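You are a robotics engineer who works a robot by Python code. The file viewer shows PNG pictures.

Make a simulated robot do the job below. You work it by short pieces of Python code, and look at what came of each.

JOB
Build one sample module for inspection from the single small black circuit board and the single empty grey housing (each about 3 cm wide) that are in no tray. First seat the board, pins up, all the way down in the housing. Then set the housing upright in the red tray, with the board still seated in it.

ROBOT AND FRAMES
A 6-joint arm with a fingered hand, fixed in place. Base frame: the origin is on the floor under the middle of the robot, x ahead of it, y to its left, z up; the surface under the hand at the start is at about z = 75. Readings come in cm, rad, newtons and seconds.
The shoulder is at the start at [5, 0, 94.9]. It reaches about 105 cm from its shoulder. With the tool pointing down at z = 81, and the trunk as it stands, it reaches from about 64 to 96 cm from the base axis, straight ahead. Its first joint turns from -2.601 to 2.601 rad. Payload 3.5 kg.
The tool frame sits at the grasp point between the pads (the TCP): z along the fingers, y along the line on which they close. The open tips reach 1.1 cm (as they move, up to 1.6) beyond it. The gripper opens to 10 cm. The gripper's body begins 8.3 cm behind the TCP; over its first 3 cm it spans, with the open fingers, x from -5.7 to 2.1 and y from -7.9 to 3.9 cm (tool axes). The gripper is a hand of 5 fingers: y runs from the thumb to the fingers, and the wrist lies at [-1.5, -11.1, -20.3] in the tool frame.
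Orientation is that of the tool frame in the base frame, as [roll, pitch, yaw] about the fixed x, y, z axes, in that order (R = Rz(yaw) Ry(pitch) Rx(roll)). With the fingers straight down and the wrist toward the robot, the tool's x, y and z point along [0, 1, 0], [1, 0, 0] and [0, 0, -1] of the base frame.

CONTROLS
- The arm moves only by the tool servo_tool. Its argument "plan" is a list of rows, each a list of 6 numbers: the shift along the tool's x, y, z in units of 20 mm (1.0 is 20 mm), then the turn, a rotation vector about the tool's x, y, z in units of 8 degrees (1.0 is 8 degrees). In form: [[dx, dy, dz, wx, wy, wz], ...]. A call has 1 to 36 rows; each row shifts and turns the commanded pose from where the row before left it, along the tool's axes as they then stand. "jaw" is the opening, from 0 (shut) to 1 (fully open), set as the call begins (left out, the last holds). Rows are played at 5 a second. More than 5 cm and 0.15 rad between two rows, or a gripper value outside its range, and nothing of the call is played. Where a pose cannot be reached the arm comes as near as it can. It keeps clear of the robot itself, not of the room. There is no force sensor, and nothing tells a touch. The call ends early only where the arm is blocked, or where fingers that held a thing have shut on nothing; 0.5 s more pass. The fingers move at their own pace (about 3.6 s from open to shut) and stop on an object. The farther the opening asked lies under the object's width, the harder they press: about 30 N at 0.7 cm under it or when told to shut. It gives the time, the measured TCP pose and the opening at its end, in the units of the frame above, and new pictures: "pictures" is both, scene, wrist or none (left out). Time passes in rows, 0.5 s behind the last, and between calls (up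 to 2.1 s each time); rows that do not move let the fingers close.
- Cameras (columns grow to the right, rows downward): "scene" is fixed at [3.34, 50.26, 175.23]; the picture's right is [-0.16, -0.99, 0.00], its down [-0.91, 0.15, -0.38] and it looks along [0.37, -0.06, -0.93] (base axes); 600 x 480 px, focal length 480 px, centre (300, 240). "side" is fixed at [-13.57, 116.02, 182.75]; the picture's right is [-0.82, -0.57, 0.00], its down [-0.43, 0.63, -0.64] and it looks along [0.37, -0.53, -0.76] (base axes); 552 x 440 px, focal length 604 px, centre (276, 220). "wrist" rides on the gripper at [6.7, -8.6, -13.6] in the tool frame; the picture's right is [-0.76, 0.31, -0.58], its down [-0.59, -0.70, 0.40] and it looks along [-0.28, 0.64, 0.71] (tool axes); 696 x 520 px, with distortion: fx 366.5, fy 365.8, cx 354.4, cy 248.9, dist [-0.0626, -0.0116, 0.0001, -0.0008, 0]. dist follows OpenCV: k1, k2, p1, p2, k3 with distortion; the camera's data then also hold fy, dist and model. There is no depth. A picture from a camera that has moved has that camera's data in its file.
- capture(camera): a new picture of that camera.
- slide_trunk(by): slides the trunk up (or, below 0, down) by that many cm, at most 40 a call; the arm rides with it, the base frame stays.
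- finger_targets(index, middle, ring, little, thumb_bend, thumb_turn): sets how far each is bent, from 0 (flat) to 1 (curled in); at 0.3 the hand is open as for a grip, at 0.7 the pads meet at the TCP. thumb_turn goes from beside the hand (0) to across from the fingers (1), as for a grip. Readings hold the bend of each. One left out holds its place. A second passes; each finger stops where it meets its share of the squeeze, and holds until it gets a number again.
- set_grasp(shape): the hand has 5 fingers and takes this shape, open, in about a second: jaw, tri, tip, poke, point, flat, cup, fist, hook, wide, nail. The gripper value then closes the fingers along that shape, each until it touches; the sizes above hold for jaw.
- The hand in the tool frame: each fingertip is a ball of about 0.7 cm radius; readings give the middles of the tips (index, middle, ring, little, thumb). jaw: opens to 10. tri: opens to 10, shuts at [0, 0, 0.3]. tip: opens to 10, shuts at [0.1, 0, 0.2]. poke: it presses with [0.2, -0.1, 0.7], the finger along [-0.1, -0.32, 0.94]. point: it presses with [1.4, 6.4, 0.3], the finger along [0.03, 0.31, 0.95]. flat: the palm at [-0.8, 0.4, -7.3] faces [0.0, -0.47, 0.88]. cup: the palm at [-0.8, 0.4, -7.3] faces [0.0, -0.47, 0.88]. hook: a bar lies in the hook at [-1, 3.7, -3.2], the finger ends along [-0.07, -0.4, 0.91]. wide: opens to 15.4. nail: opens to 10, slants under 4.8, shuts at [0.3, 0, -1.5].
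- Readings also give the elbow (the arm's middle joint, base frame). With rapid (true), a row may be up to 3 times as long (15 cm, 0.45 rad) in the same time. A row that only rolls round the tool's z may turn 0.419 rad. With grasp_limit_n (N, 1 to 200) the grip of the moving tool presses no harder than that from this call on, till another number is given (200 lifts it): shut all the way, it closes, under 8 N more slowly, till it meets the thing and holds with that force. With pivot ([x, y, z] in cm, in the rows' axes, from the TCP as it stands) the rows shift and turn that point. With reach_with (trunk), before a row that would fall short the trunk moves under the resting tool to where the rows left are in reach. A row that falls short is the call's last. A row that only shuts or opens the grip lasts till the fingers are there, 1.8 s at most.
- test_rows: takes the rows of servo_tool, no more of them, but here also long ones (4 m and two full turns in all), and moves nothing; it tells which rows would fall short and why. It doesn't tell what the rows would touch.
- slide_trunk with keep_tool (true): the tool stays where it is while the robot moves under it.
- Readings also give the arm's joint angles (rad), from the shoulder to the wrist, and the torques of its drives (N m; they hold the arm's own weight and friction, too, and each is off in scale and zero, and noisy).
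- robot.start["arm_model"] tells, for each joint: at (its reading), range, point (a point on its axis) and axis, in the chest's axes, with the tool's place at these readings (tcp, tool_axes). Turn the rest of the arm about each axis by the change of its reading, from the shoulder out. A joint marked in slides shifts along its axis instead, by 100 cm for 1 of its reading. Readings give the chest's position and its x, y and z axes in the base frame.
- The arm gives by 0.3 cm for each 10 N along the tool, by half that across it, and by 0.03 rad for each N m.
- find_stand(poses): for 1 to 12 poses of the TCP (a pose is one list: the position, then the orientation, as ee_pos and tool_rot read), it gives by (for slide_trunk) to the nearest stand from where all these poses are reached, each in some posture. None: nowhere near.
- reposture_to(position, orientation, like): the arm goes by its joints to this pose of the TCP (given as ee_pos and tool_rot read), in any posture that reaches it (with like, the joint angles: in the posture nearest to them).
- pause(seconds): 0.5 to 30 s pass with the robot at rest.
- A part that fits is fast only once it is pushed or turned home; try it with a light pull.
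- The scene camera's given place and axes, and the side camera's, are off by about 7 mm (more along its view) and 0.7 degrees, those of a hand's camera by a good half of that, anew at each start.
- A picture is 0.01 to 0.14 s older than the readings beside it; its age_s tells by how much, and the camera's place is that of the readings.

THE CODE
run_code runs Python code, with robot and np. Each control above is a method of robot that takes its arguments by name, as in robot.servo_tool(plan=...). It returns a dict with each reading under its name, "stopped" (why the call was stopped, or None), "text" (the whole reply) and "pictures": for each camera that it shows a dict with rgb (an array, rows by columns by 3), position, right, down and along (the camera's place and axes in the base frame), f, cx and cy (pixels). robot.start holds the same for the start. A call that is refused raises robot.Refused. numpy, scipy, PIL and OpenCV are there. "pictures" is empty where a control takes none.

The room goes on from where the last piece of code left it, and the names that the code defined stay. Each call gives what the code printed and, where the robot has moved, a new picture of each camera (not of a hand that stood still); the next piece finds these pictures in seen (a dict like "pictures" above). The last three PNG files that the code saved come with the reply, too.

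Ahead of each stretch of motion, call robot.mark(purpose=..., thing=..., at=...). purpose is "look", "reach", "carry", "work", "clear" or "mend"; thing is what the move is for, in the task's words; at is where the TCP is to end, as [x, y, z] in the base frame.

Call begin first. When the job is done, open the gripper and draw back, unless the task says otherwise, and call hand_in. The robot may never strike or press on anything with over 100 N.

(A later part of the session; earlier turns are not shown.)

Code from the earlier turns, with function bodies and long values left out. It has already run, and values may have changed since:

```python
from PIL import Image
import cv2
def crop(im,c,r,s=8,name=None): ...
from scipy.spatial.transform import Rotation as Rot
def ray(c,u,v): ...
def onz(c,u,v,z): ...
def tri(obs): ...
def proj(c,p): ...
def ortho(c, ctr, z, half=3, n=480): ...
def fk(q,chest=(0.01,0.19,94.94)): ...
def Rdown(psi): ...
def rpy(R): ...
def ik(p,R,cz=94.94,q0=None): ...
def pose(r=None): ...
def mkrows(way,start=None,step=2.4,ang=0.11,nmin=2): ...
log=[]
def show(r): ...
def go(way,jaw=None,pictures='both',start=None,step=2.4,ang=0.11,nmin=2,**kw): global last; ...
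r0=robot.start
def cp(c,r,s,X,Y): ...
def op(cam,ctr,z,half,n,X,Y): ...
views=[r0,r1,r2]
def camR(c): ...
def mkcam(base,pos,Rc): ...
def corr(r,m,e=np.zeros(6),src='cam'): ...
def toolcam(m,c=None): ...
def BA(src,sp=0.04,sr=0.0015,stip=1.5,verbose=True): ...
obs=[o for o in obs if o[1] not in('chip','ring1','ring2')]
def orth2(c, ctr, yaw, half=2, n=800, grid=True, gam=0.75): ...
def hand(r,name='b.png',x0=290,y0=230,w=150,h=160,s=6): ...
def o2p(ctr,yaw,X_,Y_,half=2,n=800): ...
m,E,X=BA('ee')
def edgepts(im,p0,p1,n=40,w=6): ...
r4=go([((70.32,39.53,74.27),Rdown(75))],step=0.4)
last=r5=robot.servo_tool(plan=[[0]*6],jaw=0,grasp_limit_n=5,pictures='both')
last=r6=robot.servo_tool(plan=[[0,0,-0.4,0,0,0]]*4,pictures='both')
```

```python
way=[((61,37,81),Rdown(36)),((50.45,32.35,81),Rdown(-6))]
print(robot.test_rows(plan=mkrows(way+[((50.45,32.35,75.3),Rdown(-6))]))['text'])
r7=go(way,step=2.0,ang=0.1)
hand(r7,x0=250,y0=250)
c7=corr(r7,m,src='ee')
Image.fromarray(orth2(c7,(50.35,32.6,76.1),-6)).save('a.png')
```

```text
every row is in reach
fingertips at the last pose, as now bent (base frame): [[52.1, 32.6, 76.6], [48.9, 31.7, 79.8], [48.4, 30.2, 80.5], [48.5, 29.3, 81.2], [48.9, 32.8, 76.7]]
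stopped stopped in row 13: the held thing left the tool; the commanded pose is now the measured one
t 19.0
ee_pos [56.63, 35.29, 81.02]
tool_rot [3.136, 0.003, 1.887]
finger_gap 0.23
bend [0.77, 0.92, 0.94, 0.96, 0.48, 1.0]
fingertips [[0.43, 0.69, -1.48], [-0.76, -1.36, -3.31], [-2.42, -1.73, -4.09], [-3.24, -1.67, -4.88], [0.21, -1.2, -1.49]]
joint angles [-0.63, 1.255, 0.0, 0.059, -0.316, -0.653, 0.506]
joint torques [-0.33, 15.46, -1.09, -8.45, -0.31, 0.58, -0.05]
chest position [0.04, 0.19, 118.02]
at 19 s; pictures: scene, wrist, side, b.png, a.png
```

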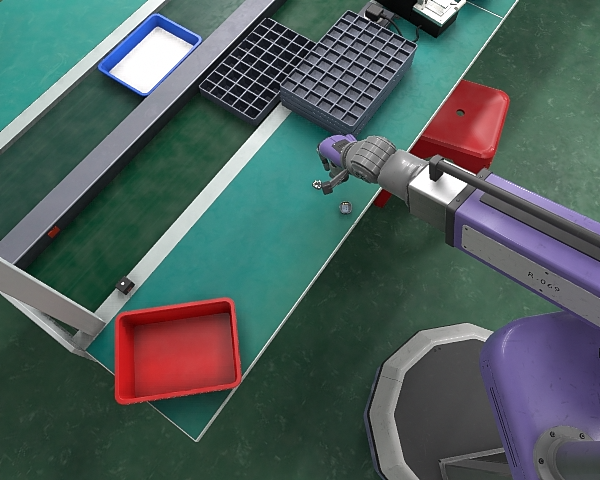

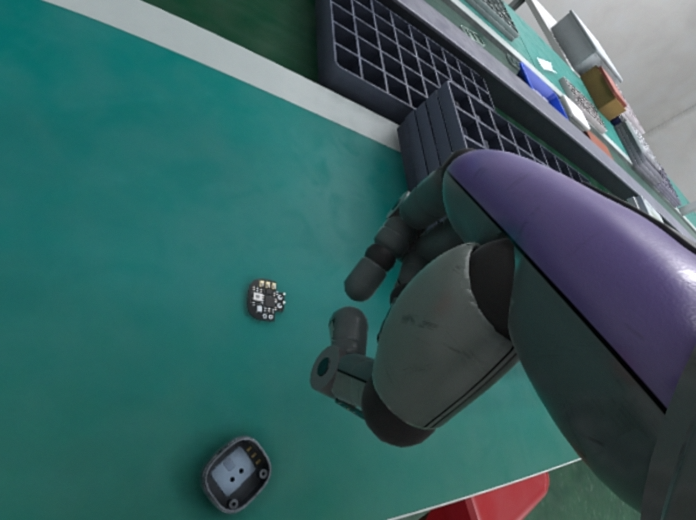

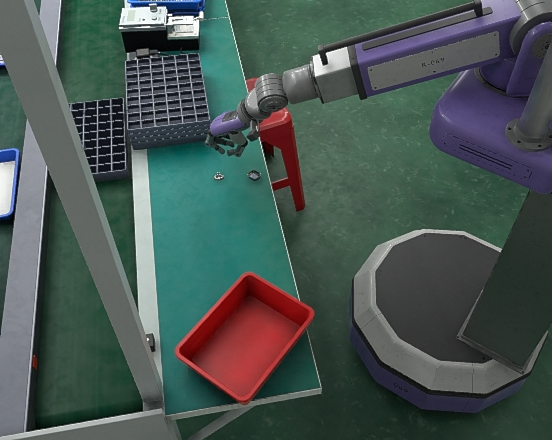

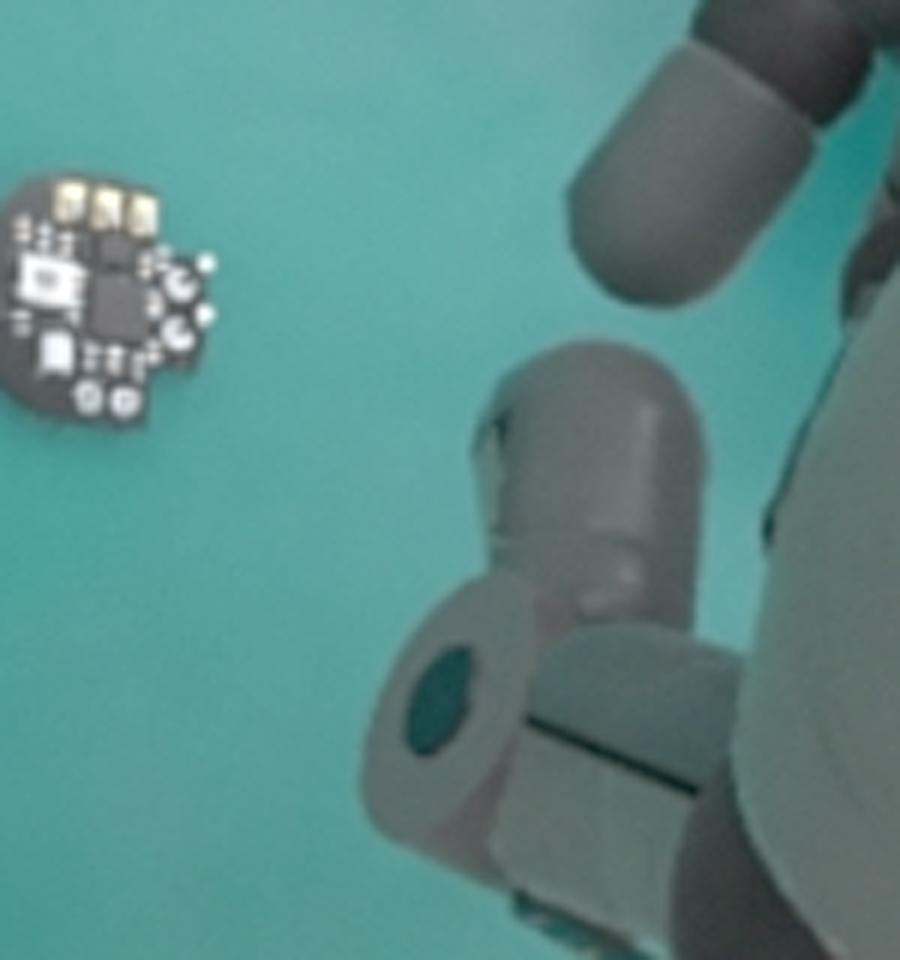

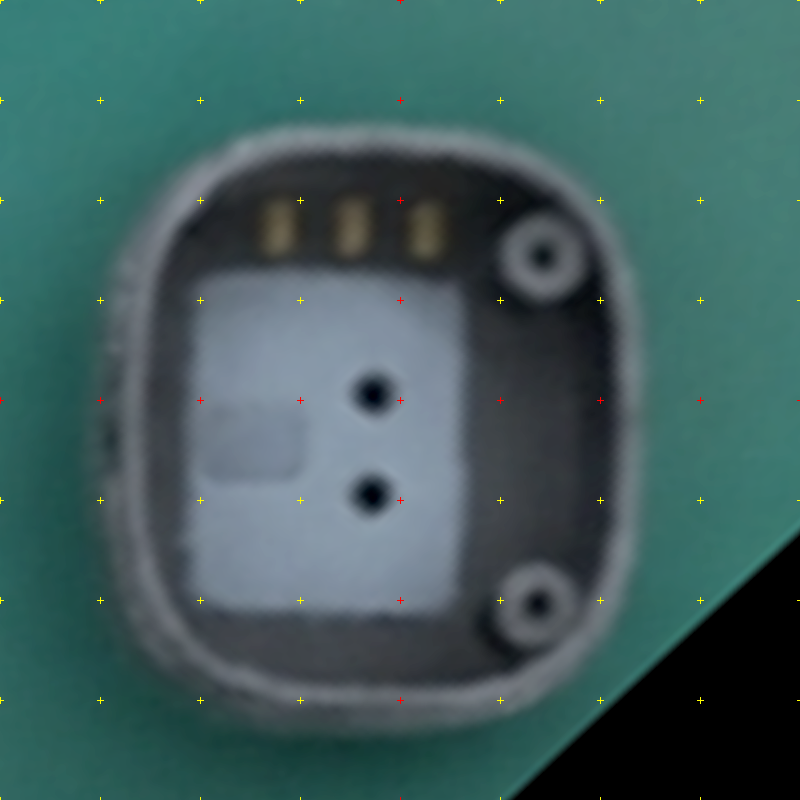

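```python
views.append(r7)
for n_,xy in dict(hp3=(279,228),hp2=(353,228),hp1=(426,230),boss1=(543,257),boss2=(538,603),h1=(373,394),h2=(371,495)).items():
    obs.append((4,n_,*proj(c7,o2p((50.35,32.6,76.1),-6,*xy))[0]))
m,E,X=BA('ee',sp=0.05,sr=0.002)
C=[corr(r,m,E[i],'ee') for i,r in enumerate(views)]
b=onz(C[4],266,300,75.25);print(b)
pa=onz(C[4],250+108/6-.5,250+208/6-.5,75.25);pb=onz(C[4],250+100/6-.5,250+398/6-.5,75.25);yaw=np.degrees(np.arctan2(*(pa-pb)[[1,0]]));print(yaw)
Image.fromarray(orth2(C[4],b,yaw)).save('a.png')
Image.fromarray(np.hstack([hand(r,None,x0=310,y0=250,w=80,h=110,s=8) for r in (r5,r6)])).save('b.png')
Image.fromarray(np.hstack([hand(r,None,x0=250,y0=380,w=120,h=110,s=8) for r in (r0,)])).save('c.png')
print(r7['text'])
```

```text
ee cost 20.460525731983775 m [-0.61   0.26   0.225 -0.001 -0.002  0.008] sd [0.104 0.076 0.099 0.003 0.003 0.004]
[[-0.015  0.01   0.025  0.001  0.     0.001]
 [ 0.007 -0.036 -0.02  -0.001  0.    -0.002]
 [ 0.02   0.03   0.008  0.    -0.    -0.   ]
 [-0.046  0.003 -0.016  0.     0.     0.   ]
 [ 0.034 -0.006  0.004 -0.    -0.     0.   ]]
tipres [-0.662 -0.056 -1.044  0.828  1.436  0.843 -0.45  -1.35   1.022  0.368]
boss1 [51.12  31.682 75.779]
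boss2 [49.375 31.886 75.774]
box [69.546 39.798 75.347]
bp1 [70.834 40.48  75.081]
bp2 [70.439 40.561 75.112]
bp3 [70.075 40.669 75.08 ]
h1 [50.602 32.477 75.347]
h2 [50.083 32.54  75.344]
hp1 [51.417 32.116 75.357]
hp2 [51.47  32.488 75.341]
hp3 [51.513 32.87  75.337]
pb1 [71.027 39.706 75.174]
pb2 [70.892 39.188 75.186]
pin1 [71.049 39.719 75.718]
pin2 [70.897 39.186 75.772]
ring1 [70.199 38.568 75.16 ]
ring2 [69.852 38.669 75.147]
sm [69.606 39.114 75.185]
[np.float64(77.03), np.float64(76.81), np.float64(76.93), np.float64(76.59), np.float64(76.77), np.float64(76.48), np.float64(77.02), np.float64(76.96), np.float64(76.83), np.float64(76.81), np.float64(77.09), np.float64(77.0)]
[57.5   37.782 75.25 ]
44.19104656613527
t: 19.0
ee_pos: [56.63, 35.29, 81.02]
tool_rot: [3.136, 0.003, 1.887]
finger_gap: 0.23
shape: nail
bend: [0.77, 0.92, 0.94, 0.96, 0.48, 1.0]
fingertips: [[0.43, 0.69, -1.48], [-0.76, -1.36, -3.31], [-2.42, -1.73, -4.09], [-3.24, -1.67, -4.88], [0.21, -1.2, -1.49]]
joint angles: [-0.63, 1.255, 0.0, 0.059, -0.316, -0.653, 0.506]
joint torques: [-0.33, 15.46, -1.09, -8.45, -0.31, 0.58, -0.05]
elbow: [38.82, 24.65, 104.56]
joints allow a turn about the tool's z of: [2.618, -3.316]
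trunk travel left (down, up): [-67.5, 3.5]
chest position: [0.04, 0.19, 118.02]
chest axes: [[1.0, 0.0, -0.0003], [0.0, 1.0, -0.0014], [0.0003, 0.0014, 1.0]]
stopped in row 13: the held thing left the tool; the commanded pose is now the measured one
at 19 s; pictures: a.png, b.png, c.png
```

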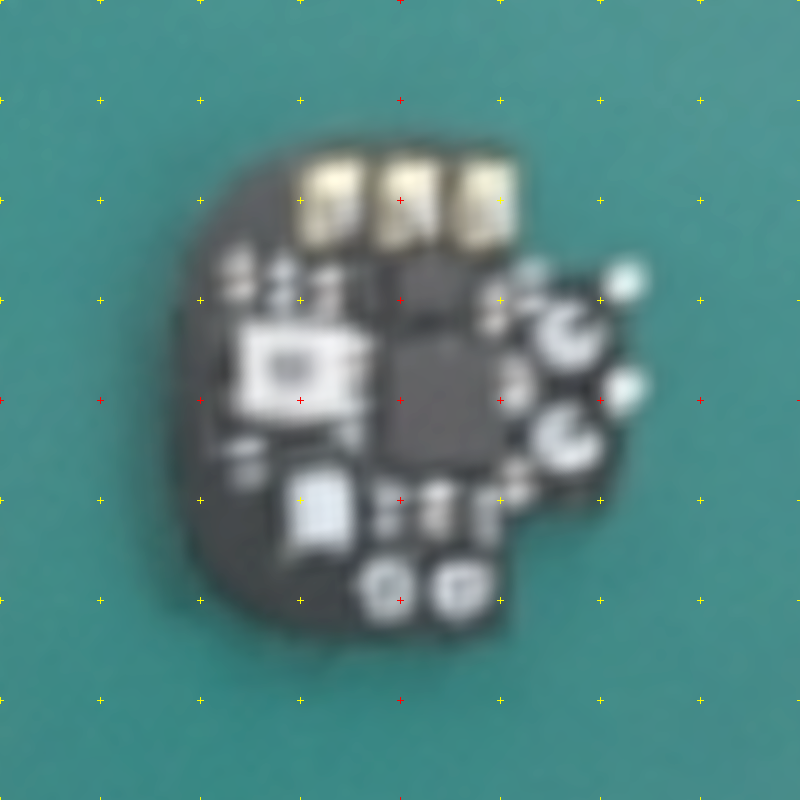

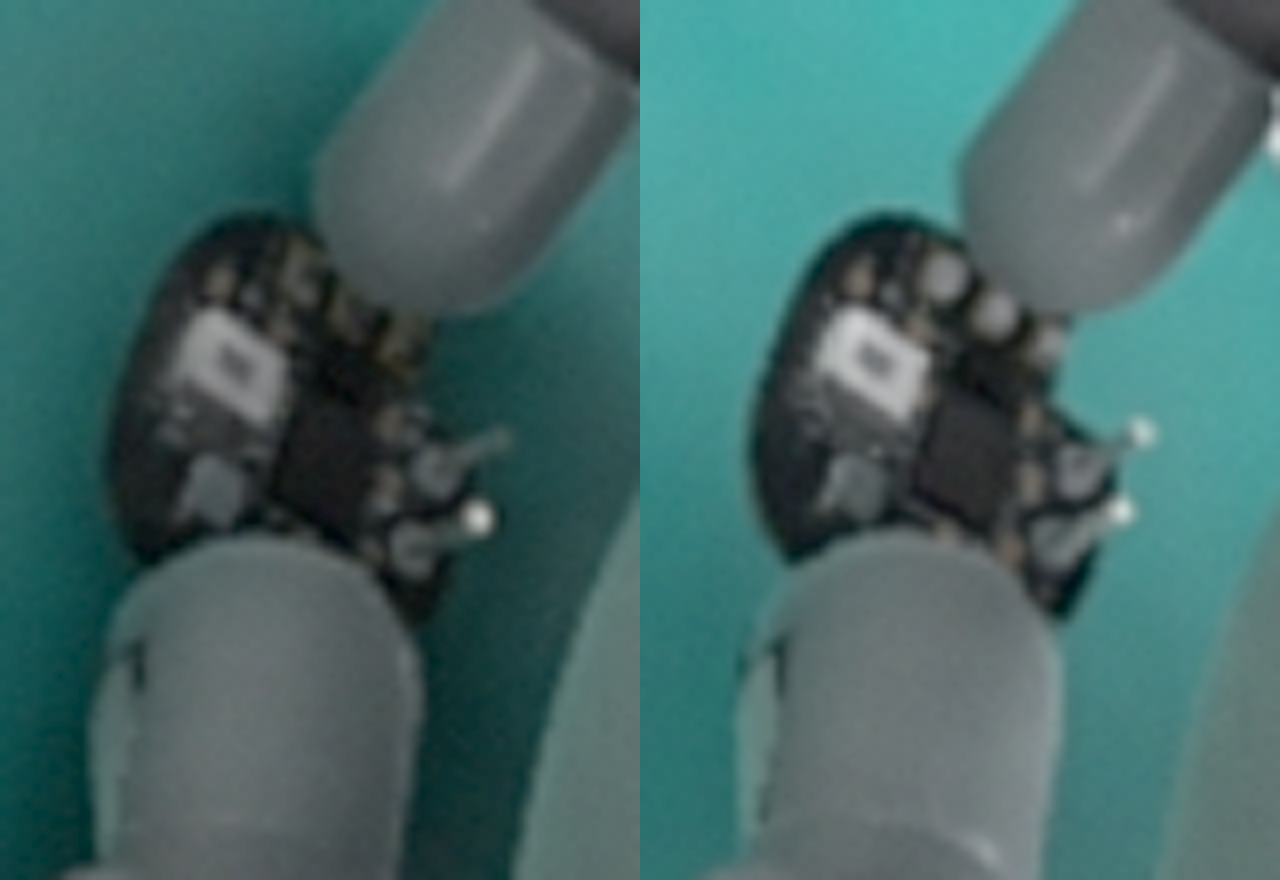

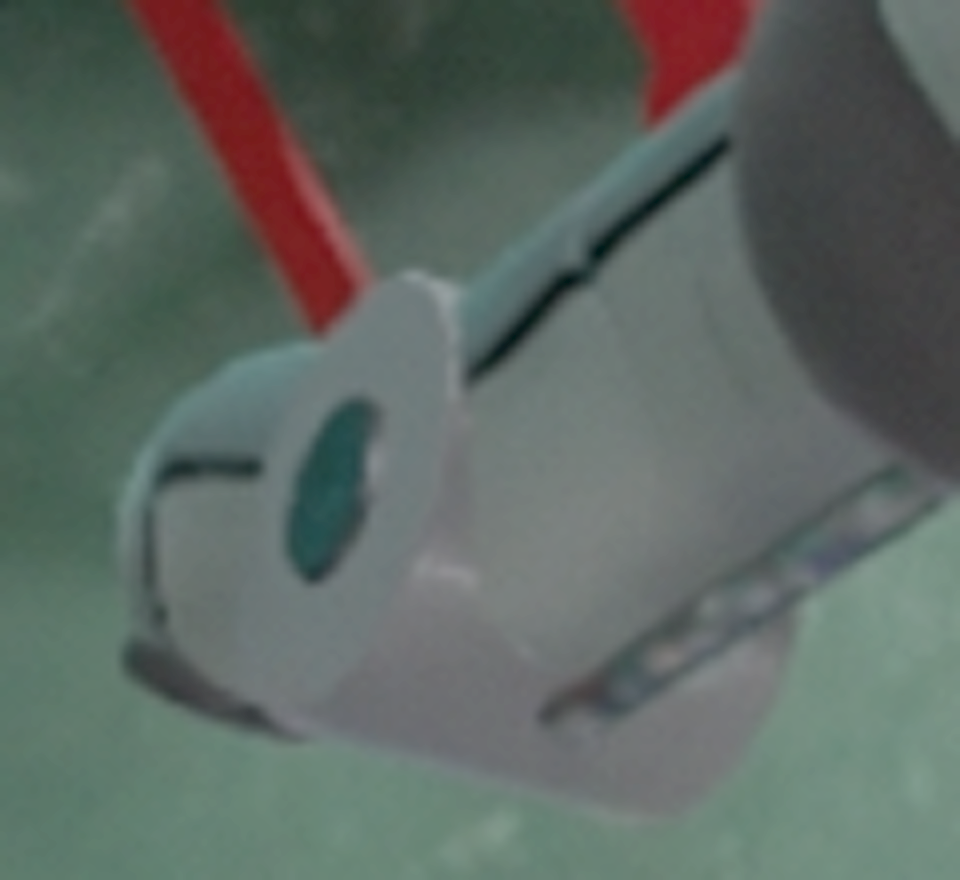

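```python
tc=toolcam(m)
print(onz(tc,361,275.5,-1.48),onz(tc,343.3,334.5,-1.53))
Rg=Rdown(42.3);bc=np.array([57.62,37.82,0]);tg=bc-0.38*Rg[:,0]
robot.mark(purpose='mend',thing='small black circuit board',at=[tg[0],tg[1],74.3])
r8=go([((tg[0],tg[1],77.5),Rg),((tg[0],tg[1],75.2),Rg)],jaw=0.34,step=1.2,ang=0.09)
c8=corr(r8,m,src='ee')
Image.fromarray(orth2(c8,(57.62,37.82,75.15),42.3)).save('a.png')
hand(r8)
```

```text
[ 0.458  1.355 -1.48 ] [ 0.272 -1.633 -1.53 ]
stopped None
t 21.2
ee_pos [57.94, 37.55, 74.96]
tool_rot [3.137, -0.001, 2.31]
finger_gap 3.33
bend [0.68, 0.91, 0.93, 0.96, 0.47, 1.0]
fingertips [[0.15, 2.41, -1.39], [-0.94, -1.21, -3.17], [-2.46, -1.68, -3.97], [-3.24, -1.67, -4.88], [0.22, -2.43, -1.5]]
joint angles [-0.562, 1.173, 0.0, 0.105, 0.208, -0.539, -0.319]
joint torques [-0.01, 16.84, -1.14, -10.78, 0.11, 0.71, 0.01]
chest position [0.07, 0.19, 118.02]
at 21 s; pictures: scene, wrist, side, a.png, b.png
```

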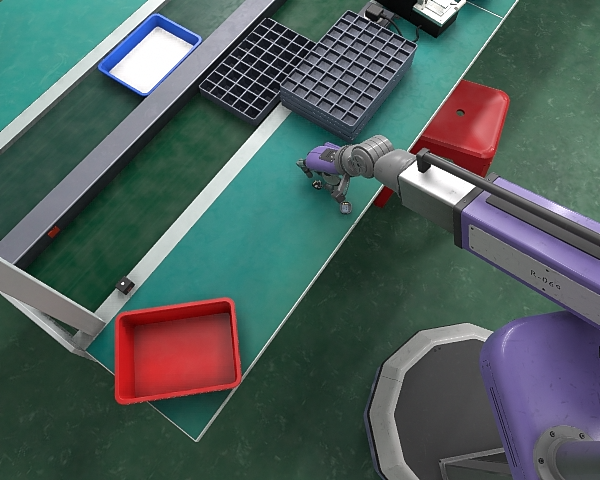

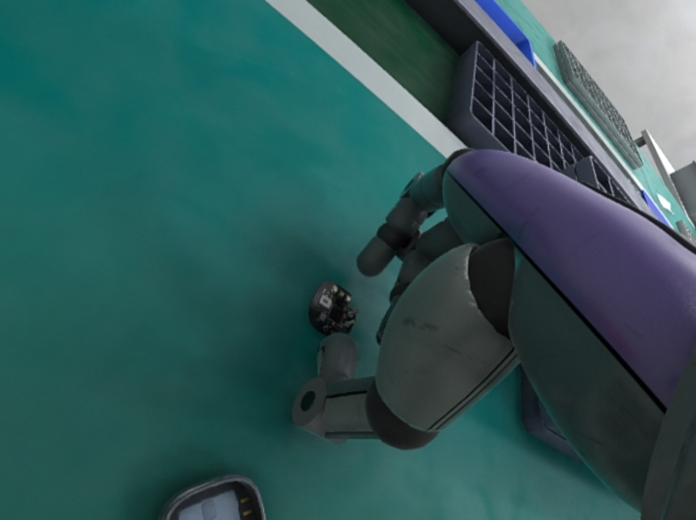

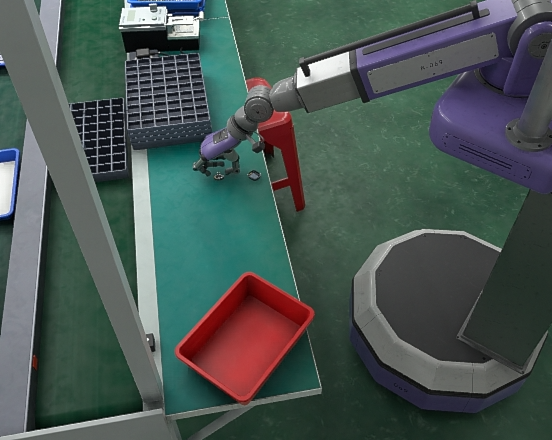

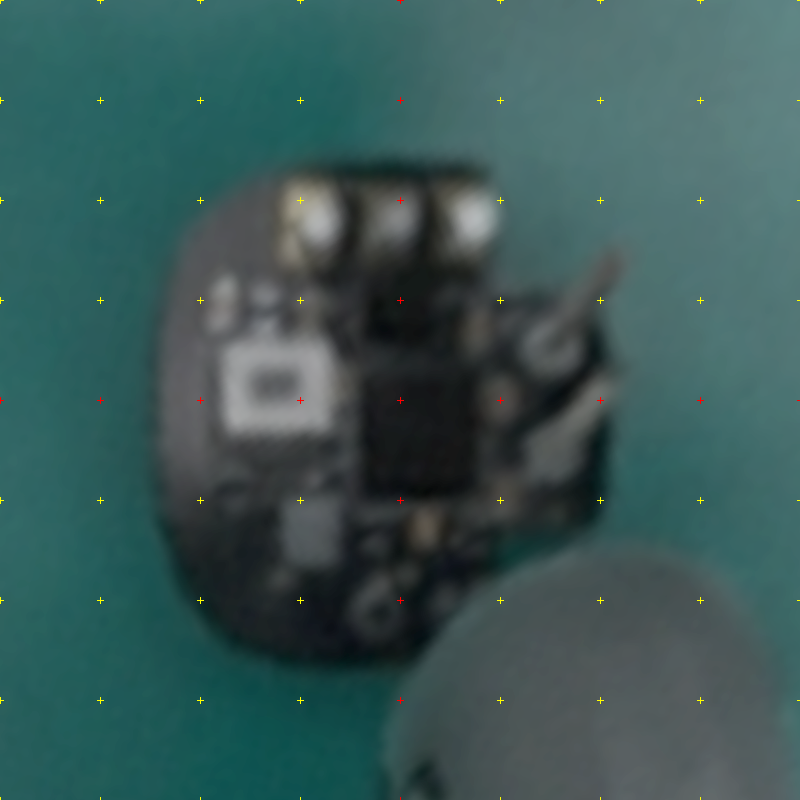

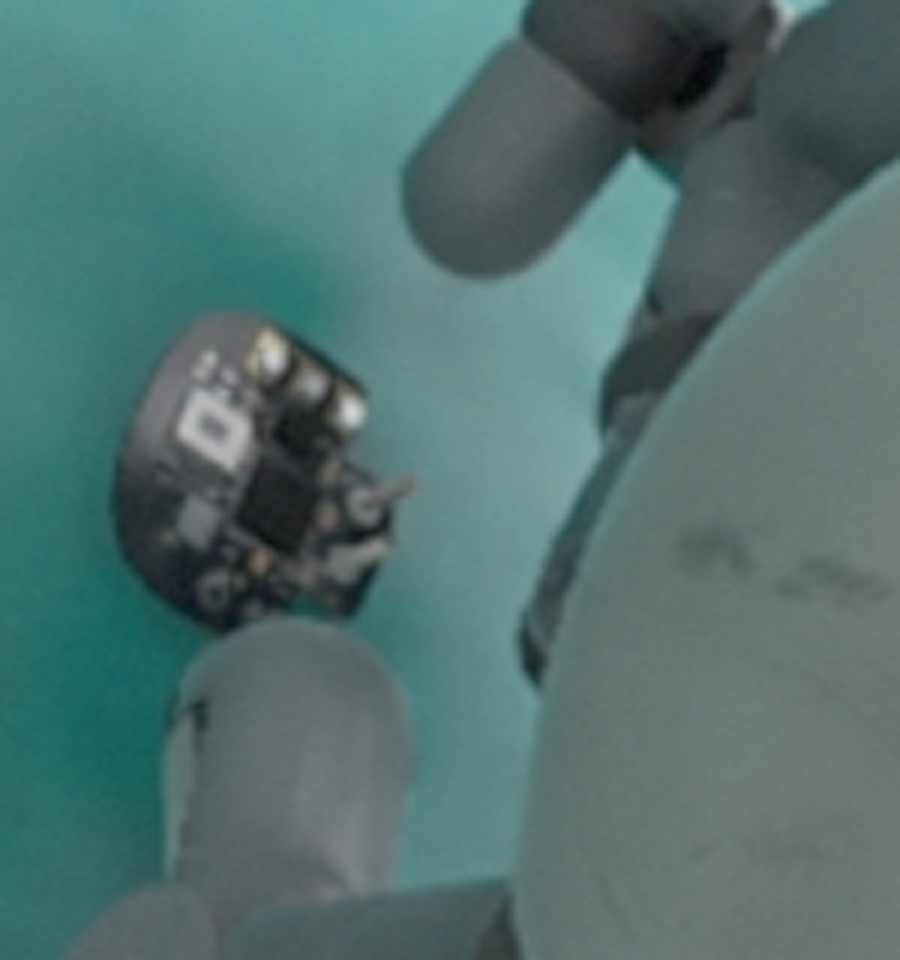

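```python
def rel(d,rot=(0,0,0),n=3,**kw):
    global last
    row=[d[0]/2/n,d[1]/2/n,d[2]/2/n,rot[0]/8/n,rot[1]/8/n,rot[2]/8/n]
    last=robot.servo_tool(plan=[[float(x) for x in row]]*n,pictures='both',**kw);log.append(last);show(last);return last
r9=rel((0.07,0.03,0.85))
hand(r9)
```

```text
stopped None
t 22.1
ee_pos [57.97, 37.54, 74.44]
tool_rot [3.134, 0.0, 2.307]
finger_gap 3.34
bend [0.68, 0.91, 0.93, 0.96, 0.47, 1.0]
fingertips [[0.15, 2.41, -1.39], [-0.94, -1.21, -3.17], [-2.46, -1.68, -3.97], [-3.24, -1.67, -4.88], [0.22, -2.43, -1.5]]
joint angles [-0.564, 1.162, 0.0, 0.108, 0.211, -0.527, -0.319]
joint torques [-0.85, 13.53, -1.04, -10.28, -0.01, 0.11, -0.01]
chest position [0.04, 0.17, 118.03]
at 22 s; pictures: scene, wrist, side, b.png
```

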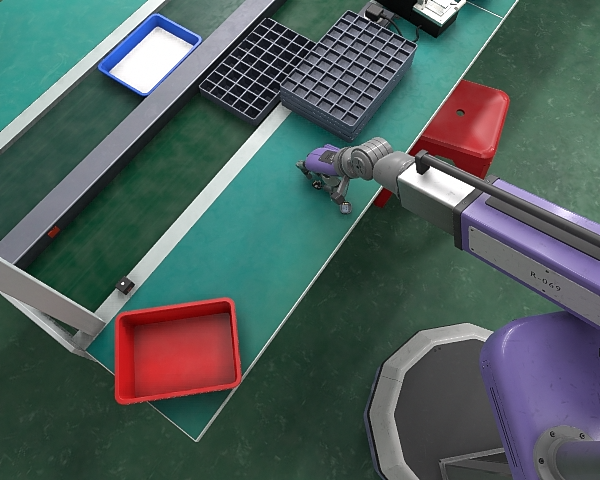

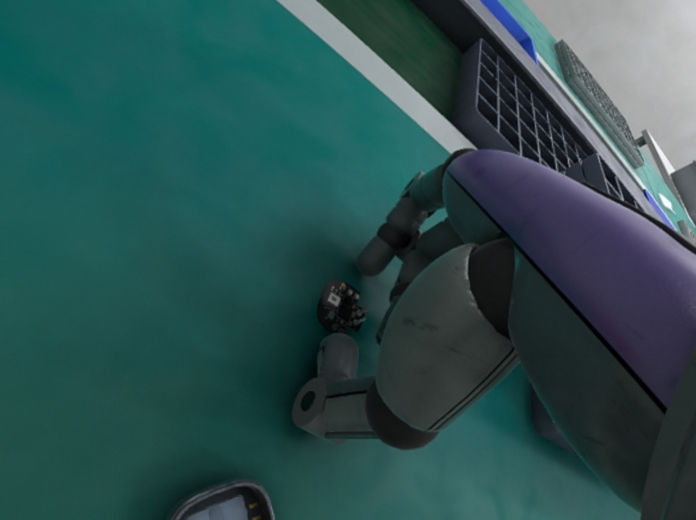

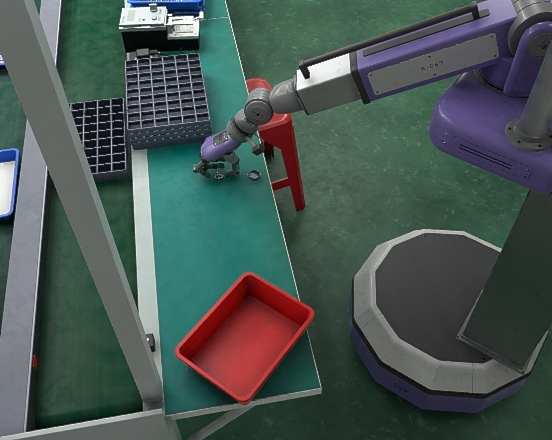

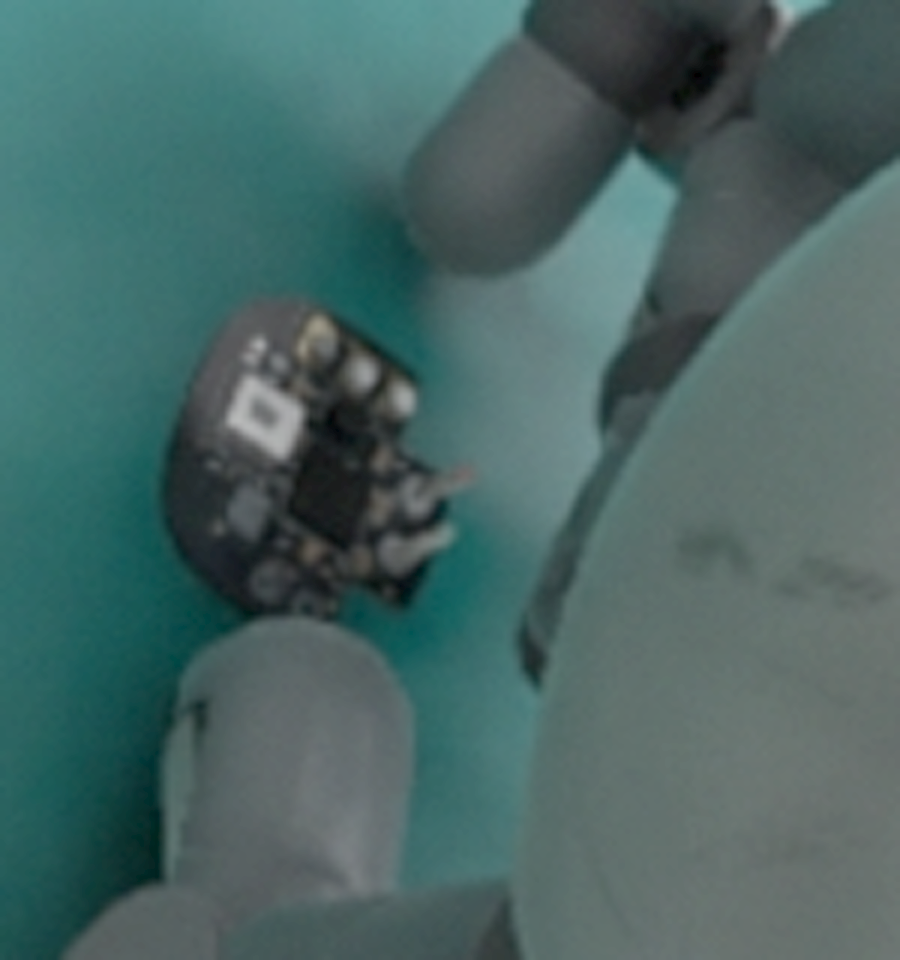

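```python
last=r10=robot.servo_tool(plan=[[0]*6],jaw=0,grasp_limit_n=3,pictures='both');show(r10)
hand(r10)
```

```text
stopped None
t 23.9
ee_pos [57.92, 37.56, 74.41]
tool_rot [3.137, 0.0, 2.306]
finger_gap 1.63
bend [0.74, 0.95, 0.97, 0.99, 0.47, 1.0]
fingertips [[0.29, 1.47, -1.52], [-0.94, -1.41, -3.89], [-2.38, -1.84, -4.58], [-3.22, -1.69, -5.48], [0.29, -1.78, -1.44]]
joint angles [-0.565, 1.162, 0.0, 0.108, 0.209, -0.527, -0.319]
joint torques [-0.04, 14.18, -1.02, -10.31, -0.03, 0.09, -0.1]
chest position [0.04, 0.18, 118.02]
at 24 s; pictures: scene, wrist, side, b.png
```

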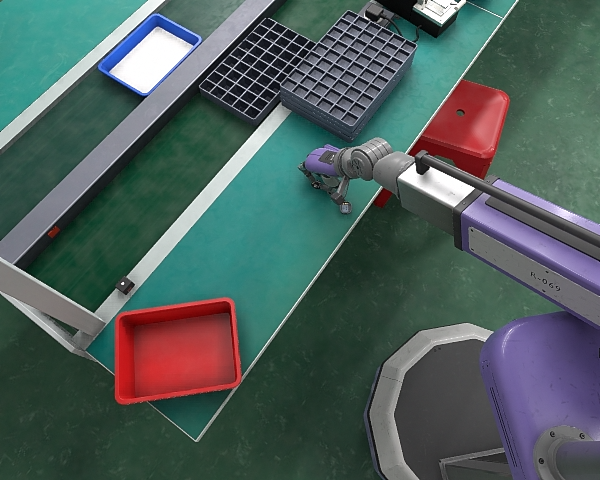

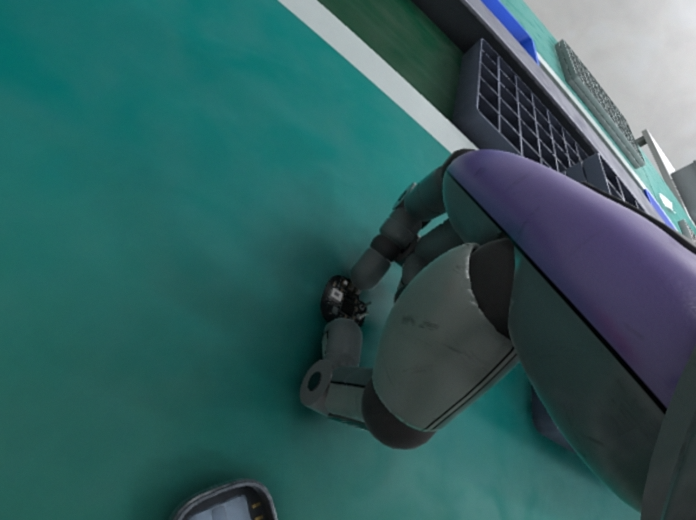

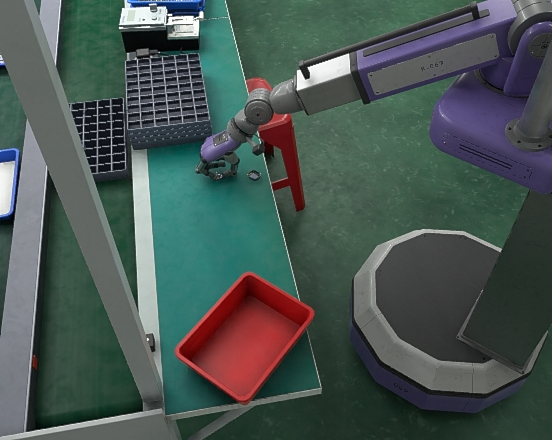

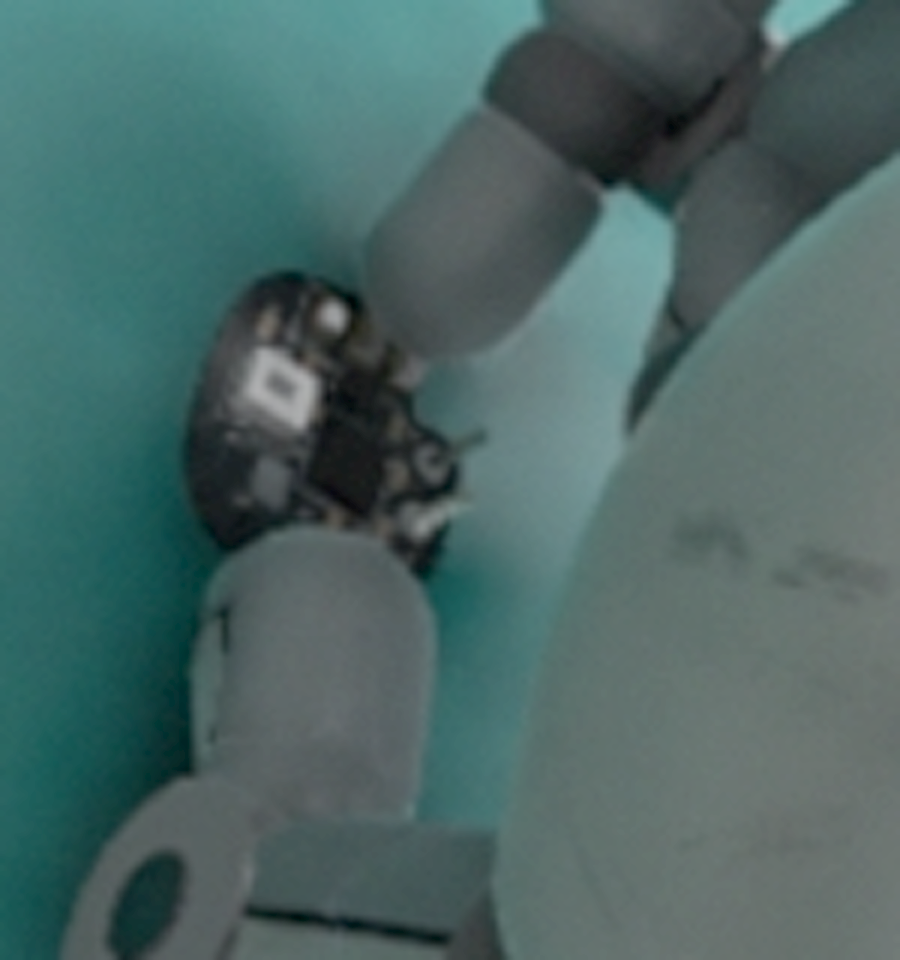

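```python
from scipy.ndimage import map_coordinates
from scipy.optimize import minimize
def sup(a,b,e,n=120):
    t=np.linspace(0,2*np.pi,n,endpoint=False);r=(np.abs(np.cos(t)/a)**e+np.abs(np.sin(t)/b)**e)**(-1/e)
    return np.stack([r*np.cos(t),r*np.sin(t),0*t],1)
def Rz(d): return Rot.from_euler('z',d,degrees=True).as_matrix()
def rimscore(x,cams):
    pts=sup(x[4],x[5],x[6])@Rz(x[3]).T+x[:3];s=0
    for c in cams:
        uv=proj(c,pts);s+=map_coordinates(c['g'],[uv[:,1],uv[:,0]],order=3,prefilter=False).mean()
    return -s
for c in C: c['g']=c['rgb'][...,0].astype(float)
x0=np.array([50.36,32.6,75.85,-6.5,1.4,1.25,3.2])
s=minimize(rimscore,x0,args=([C[0],C[1],C[4]],),method='Nelder-Mead',options=dict(initial_simplex=np.vstack([x0,x0+np.diag([.03,.03,.08,1,.03,.03,.2])]),maxiter=3000));H=s.x;print(H,s.fun)
Image.fromarray(np.hstack([orth2(C[i],H[:3],H[3],n=640) for i in (1,4)])).save('a.png')
# board model (u along gold-pad heading, v to its left, w up), origin at centre of top face
bc0=np.array([70.17,39.65,75.15]);BM={k:Rz(-75)@(X[k]-bc0) for k in ('box','bp1','bp2','bp3','pb1','pb2','pin1','pin2','ring1','ring2','sm')};print(BM)
c10=corr(r10,m,src='ee');p,R=pose(r10)
q=p+R@np.array([0.4,0,0]);q[2]=75.17
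Image.fromarray(np.hstack([orth2(c10,q,42.2,n=640),orth2(C[3],bc0,75,n=640)])).save('b.png')
```

```text
[50.37  32.617 75.9   -6.855  1.408  1.263  2.967] -231.72085809505384
{'box': array([-0.019,  0.641,  0.197]), 'bp1': array([ 0.973, -0.427, -0.069]), 'bp2': array([ 0.95 , -0.024, -0.038]), 'bp3': array([ 0.959,  0.355, -0.07 ]), 'pb1': array([ 0.276, -0.814,  0.024]), 'pb2': array([-0.26 , -0.817,  0.036]), 'pin1': array([ 0.294, -0.832,  0.568]), 'pin2': array([-0.26 , -0.822,  0.622]), 'ring1': array([-1.038, -0.308,  0.01 ]), 'ring2': array([-1.03 ,  0.054, -0.003]), 'sm': array([-0.664,  0.407,  0.035])}
at 24 s; pictures: a.png, b.png
```

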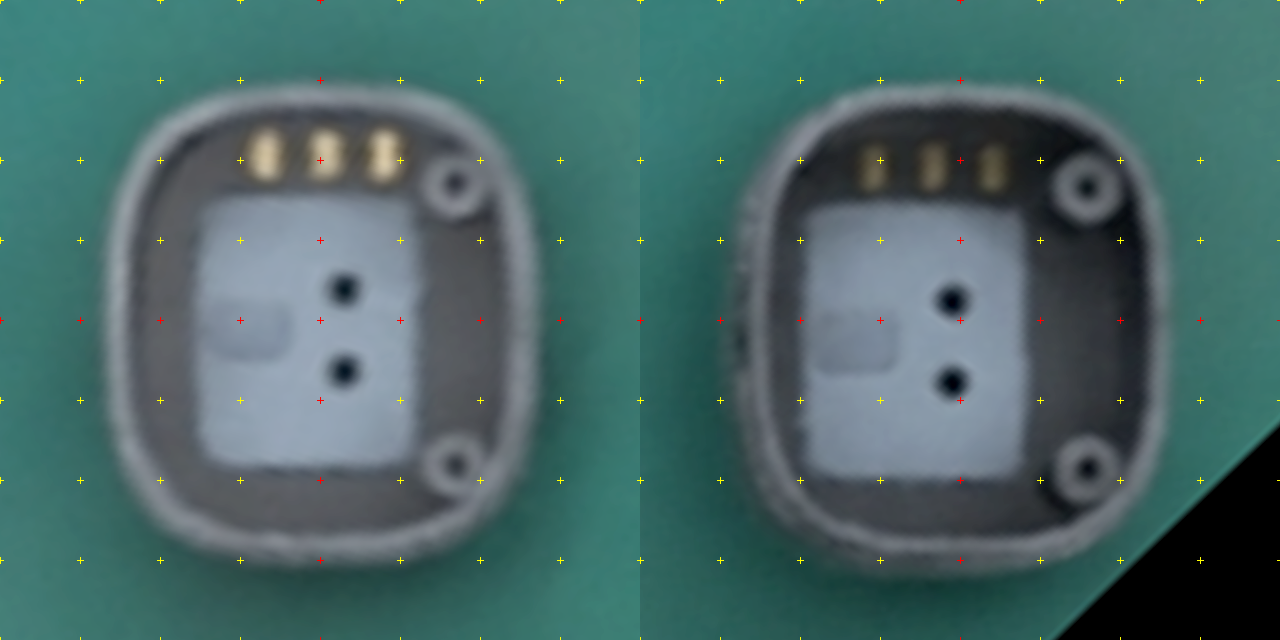

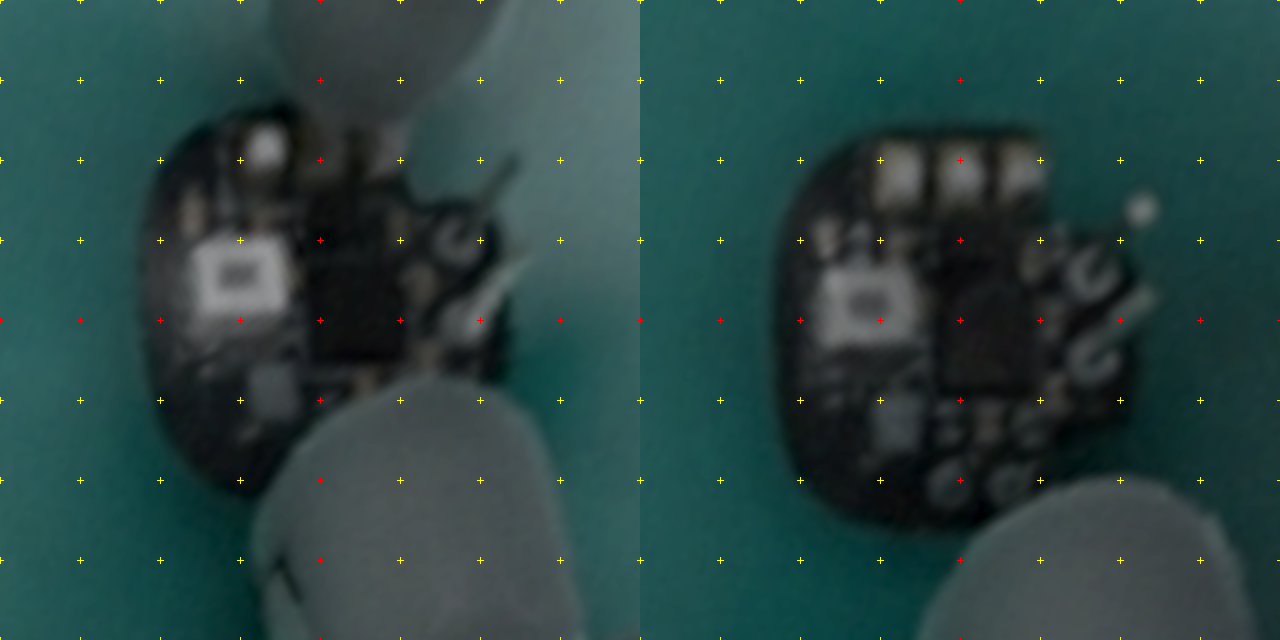

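```python
Rp=Rdown(-8.85);tp=np.array([H[0],H[1],0])-0.36*Rp[:,0]-0.15*Rp[:,1]
robot.mark(purpose='carry',thing='small black circuit board',at=[tp[0],tp[1],75.4])
p,R=pose(r10);p1=np.array([p[0],p[1],75.9]);R1=Rdown(42.3)
rows=[[0,0,-0.2,0,0,0],[0,0,-0.3,0,0,0],[0,0,-0.35,0,0,0]]+mkrows([((tp[0],tp[1],76.1),Rp)],start=(p1,R1),step=1.2,ang=0.1)
print(len(rows),tp)
last=r11=robot.servo_tool(plan=rows,pictures='both');show(r11)
hand(r11)
c11=corr(r11,m,src='ee')
Image.fromarray(orth2(c11,H[:3],H[3])).save('a.png')
```

```text
15 [50.167 32.284  0.   ]
stopped None
t 27.3
ee_pos [50.1, 32.24, 76.15]
tool_rot [3.139, -0.003, 1.415]
finger_gap 1.59
bend [0.74, 0.96, 0.97, 1.0, 0.47, 1.0]
fingertips [[0.35, 1.5, -1.38], [-0.93, -1.38, -3.99], [-2.38, -1.92, -4.78], [-3.22, -1.69, -5.48], [0.3, -1.68, -1.52]]
joint angles [-0.763, 1.14, 0.0, 0.035, -0.7, -0.838, 1.321]
joint torques [-0.22, 13.91, -1.04, -11.2, -0.64, 0.01, -0.01]
chest position [0.03, 0.19, 118.02]
at 27 s; pictures: scene, wrist, side, b.png, a.png
```

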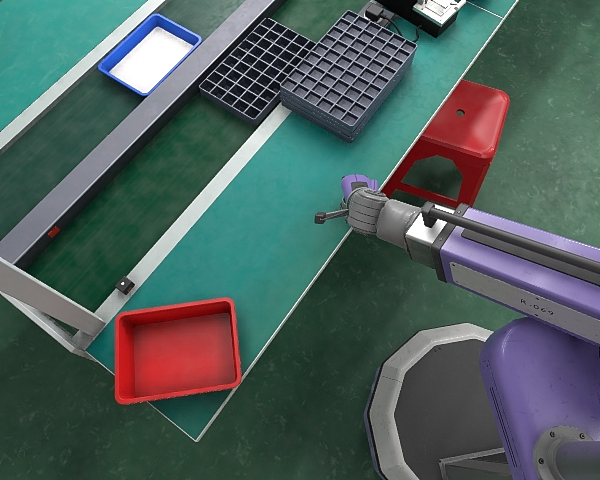

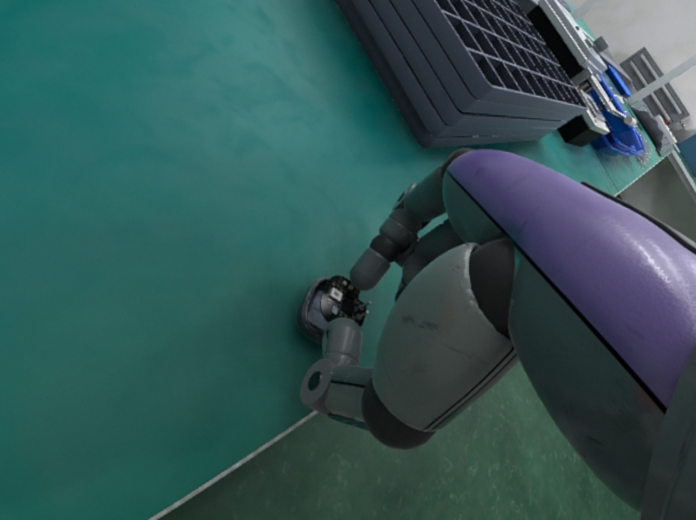

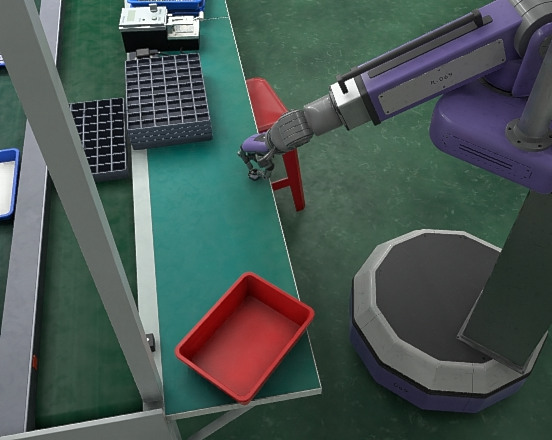

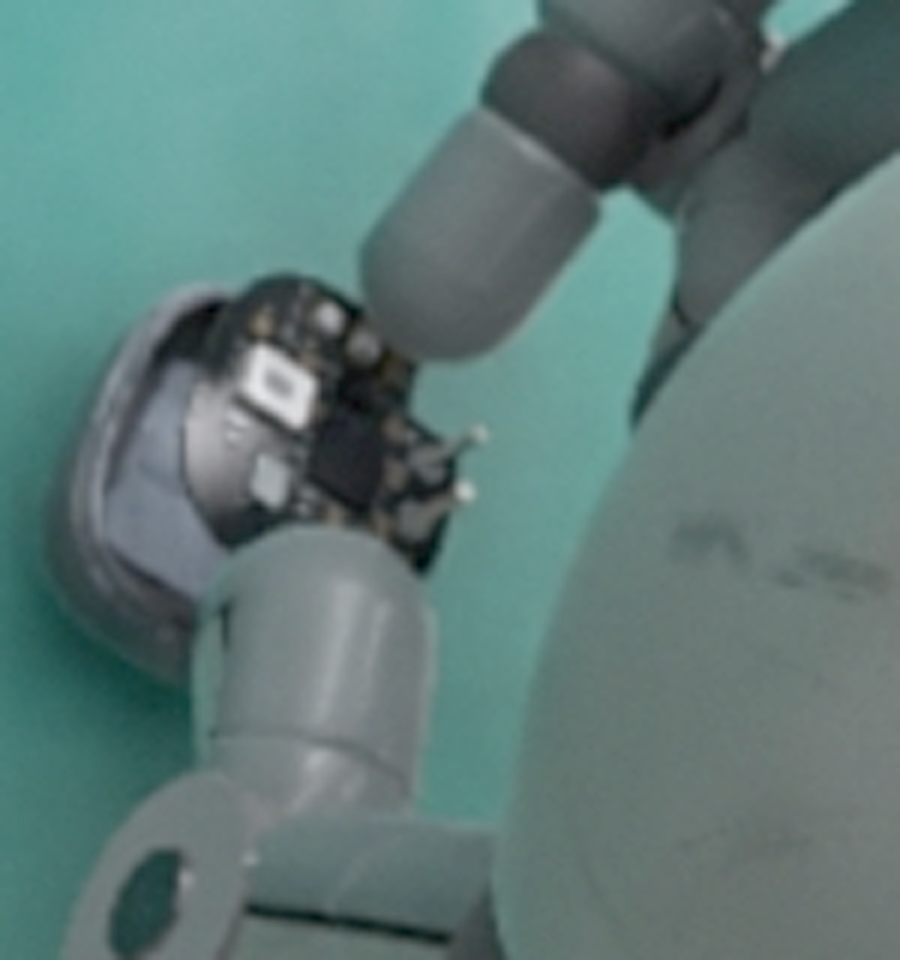

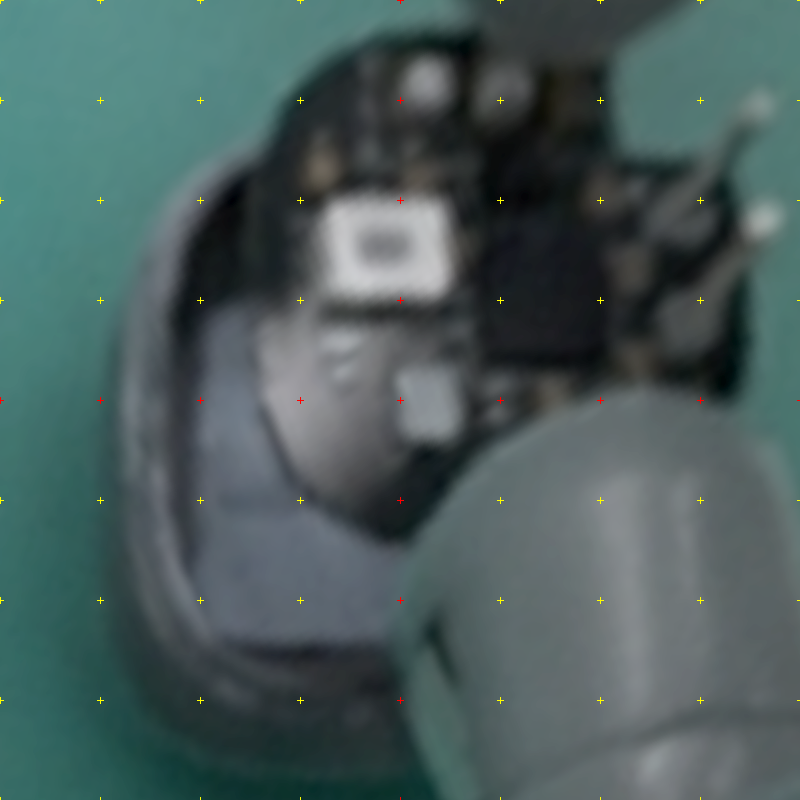

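```python
patch=np.array([onz(C[4],*proj(C[4],o2p(H[:3],H[3],*xy,n=640))[0],75.35) for xy in [(165,202),(386,202),(386,478),(165,478)]])
HM=dict(patch=(patch-H[:3])@Rz(H[3]),b1=Rz(-H[3])@(X['boss1']-H[:3]),b2=Rz(-H[3])@(X['boss2']-H[:3]));print(HM)
def ov(c,curves,x0=290,y0=255,w=100,h=100,s=10,gam=0.65):
    a=cv2.resize(c['rgb'][y0:y0+h,x0:x0+w],None,fx=s,fy=s,interpolation=cv2.INTER_CUBIC)
    a=np.clip((a/255.)**gam*320,0,255).astype(np.uint8)
    for pts,col in curves:
        for u,v in proj(c,pts): cv2.circle(a,(int(round((u-x0+.5)*s)),int(round((v-y0+.5)*s))),2 if len(pts)>15 else 4,col,-1)
    return a
def hcurves(h):
    T=lambda P_:P_@Rz(h[3]).T+h[:3]
    pa=HM['patch'];pl=np.vstack([np.linspace(pa[i],pa[(i+1)%4],12) for i in range(4)])
    return [(T(sup(H[4],H[5],H[6],70)),(255,0,0)),(T(pl),(255,255,0)),(T(sup(.21,.21,2,16)+HM['b1']),(255,0,255)),(T(sup(.21,.21,2,16)+HM['b2']),(255,0,255))]
def boutline():
    o=sup(1.25,1.12,3,80);k=(o[:,1]<-0.56)&(np.abs(o[:,0])>0.6);o=o[~k]
    ex=[np.linspace((sg*0.6,-0.56,0),(sg*0.6,-1.05,0),6) for sg in(1,-1)]+[np.linspace((sg*0.6,-0.56,0),(sg*1.18,-0.56,0),6) for sg in(1,-1)]
    return np.vstack([o]+ex)
def bcurves(b,Rb):
    return [(boutline()@Rb.T+b,(0,255,0)),(np.array(list(BM.values()))@Rb.T+b,(0,160,255))]
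p,R=pose(r11)
bt=np.array([0.38,0.16,-0.78]);b=p+R@bt;print(b,Rz(-H[3])@(b-H[:3]))
Image.fromarray(ov(c11,hcurves(H)+bcurves(b,Rz(-6.9)))).save('a.png')
Image.fromarray(ov(C[3],bcurves(bc0,Rz(75)))).save('b.png')
Image.fromarray(ov(C[4],hcurves(H),x0=187,y0=420)).save('c.png')
```

```text
{'patch': array([[ 0.884,  0.834, -0.55 ],
       [ 0.884, -0.589, -0.55 ],
       [-0.892, -0.589, -0.55 ],
       [-0.892,  0.834, -0.55 ]]), 'b1': array([ 0.856, -0.839, -0.121]), 'b2': array([-0.901, -0.844, -0.126])}
[50.315 32.589 76.932] [-0.052 -0.035  1.032]
at 27 s; pictures: a.png, b.png, c.png
```

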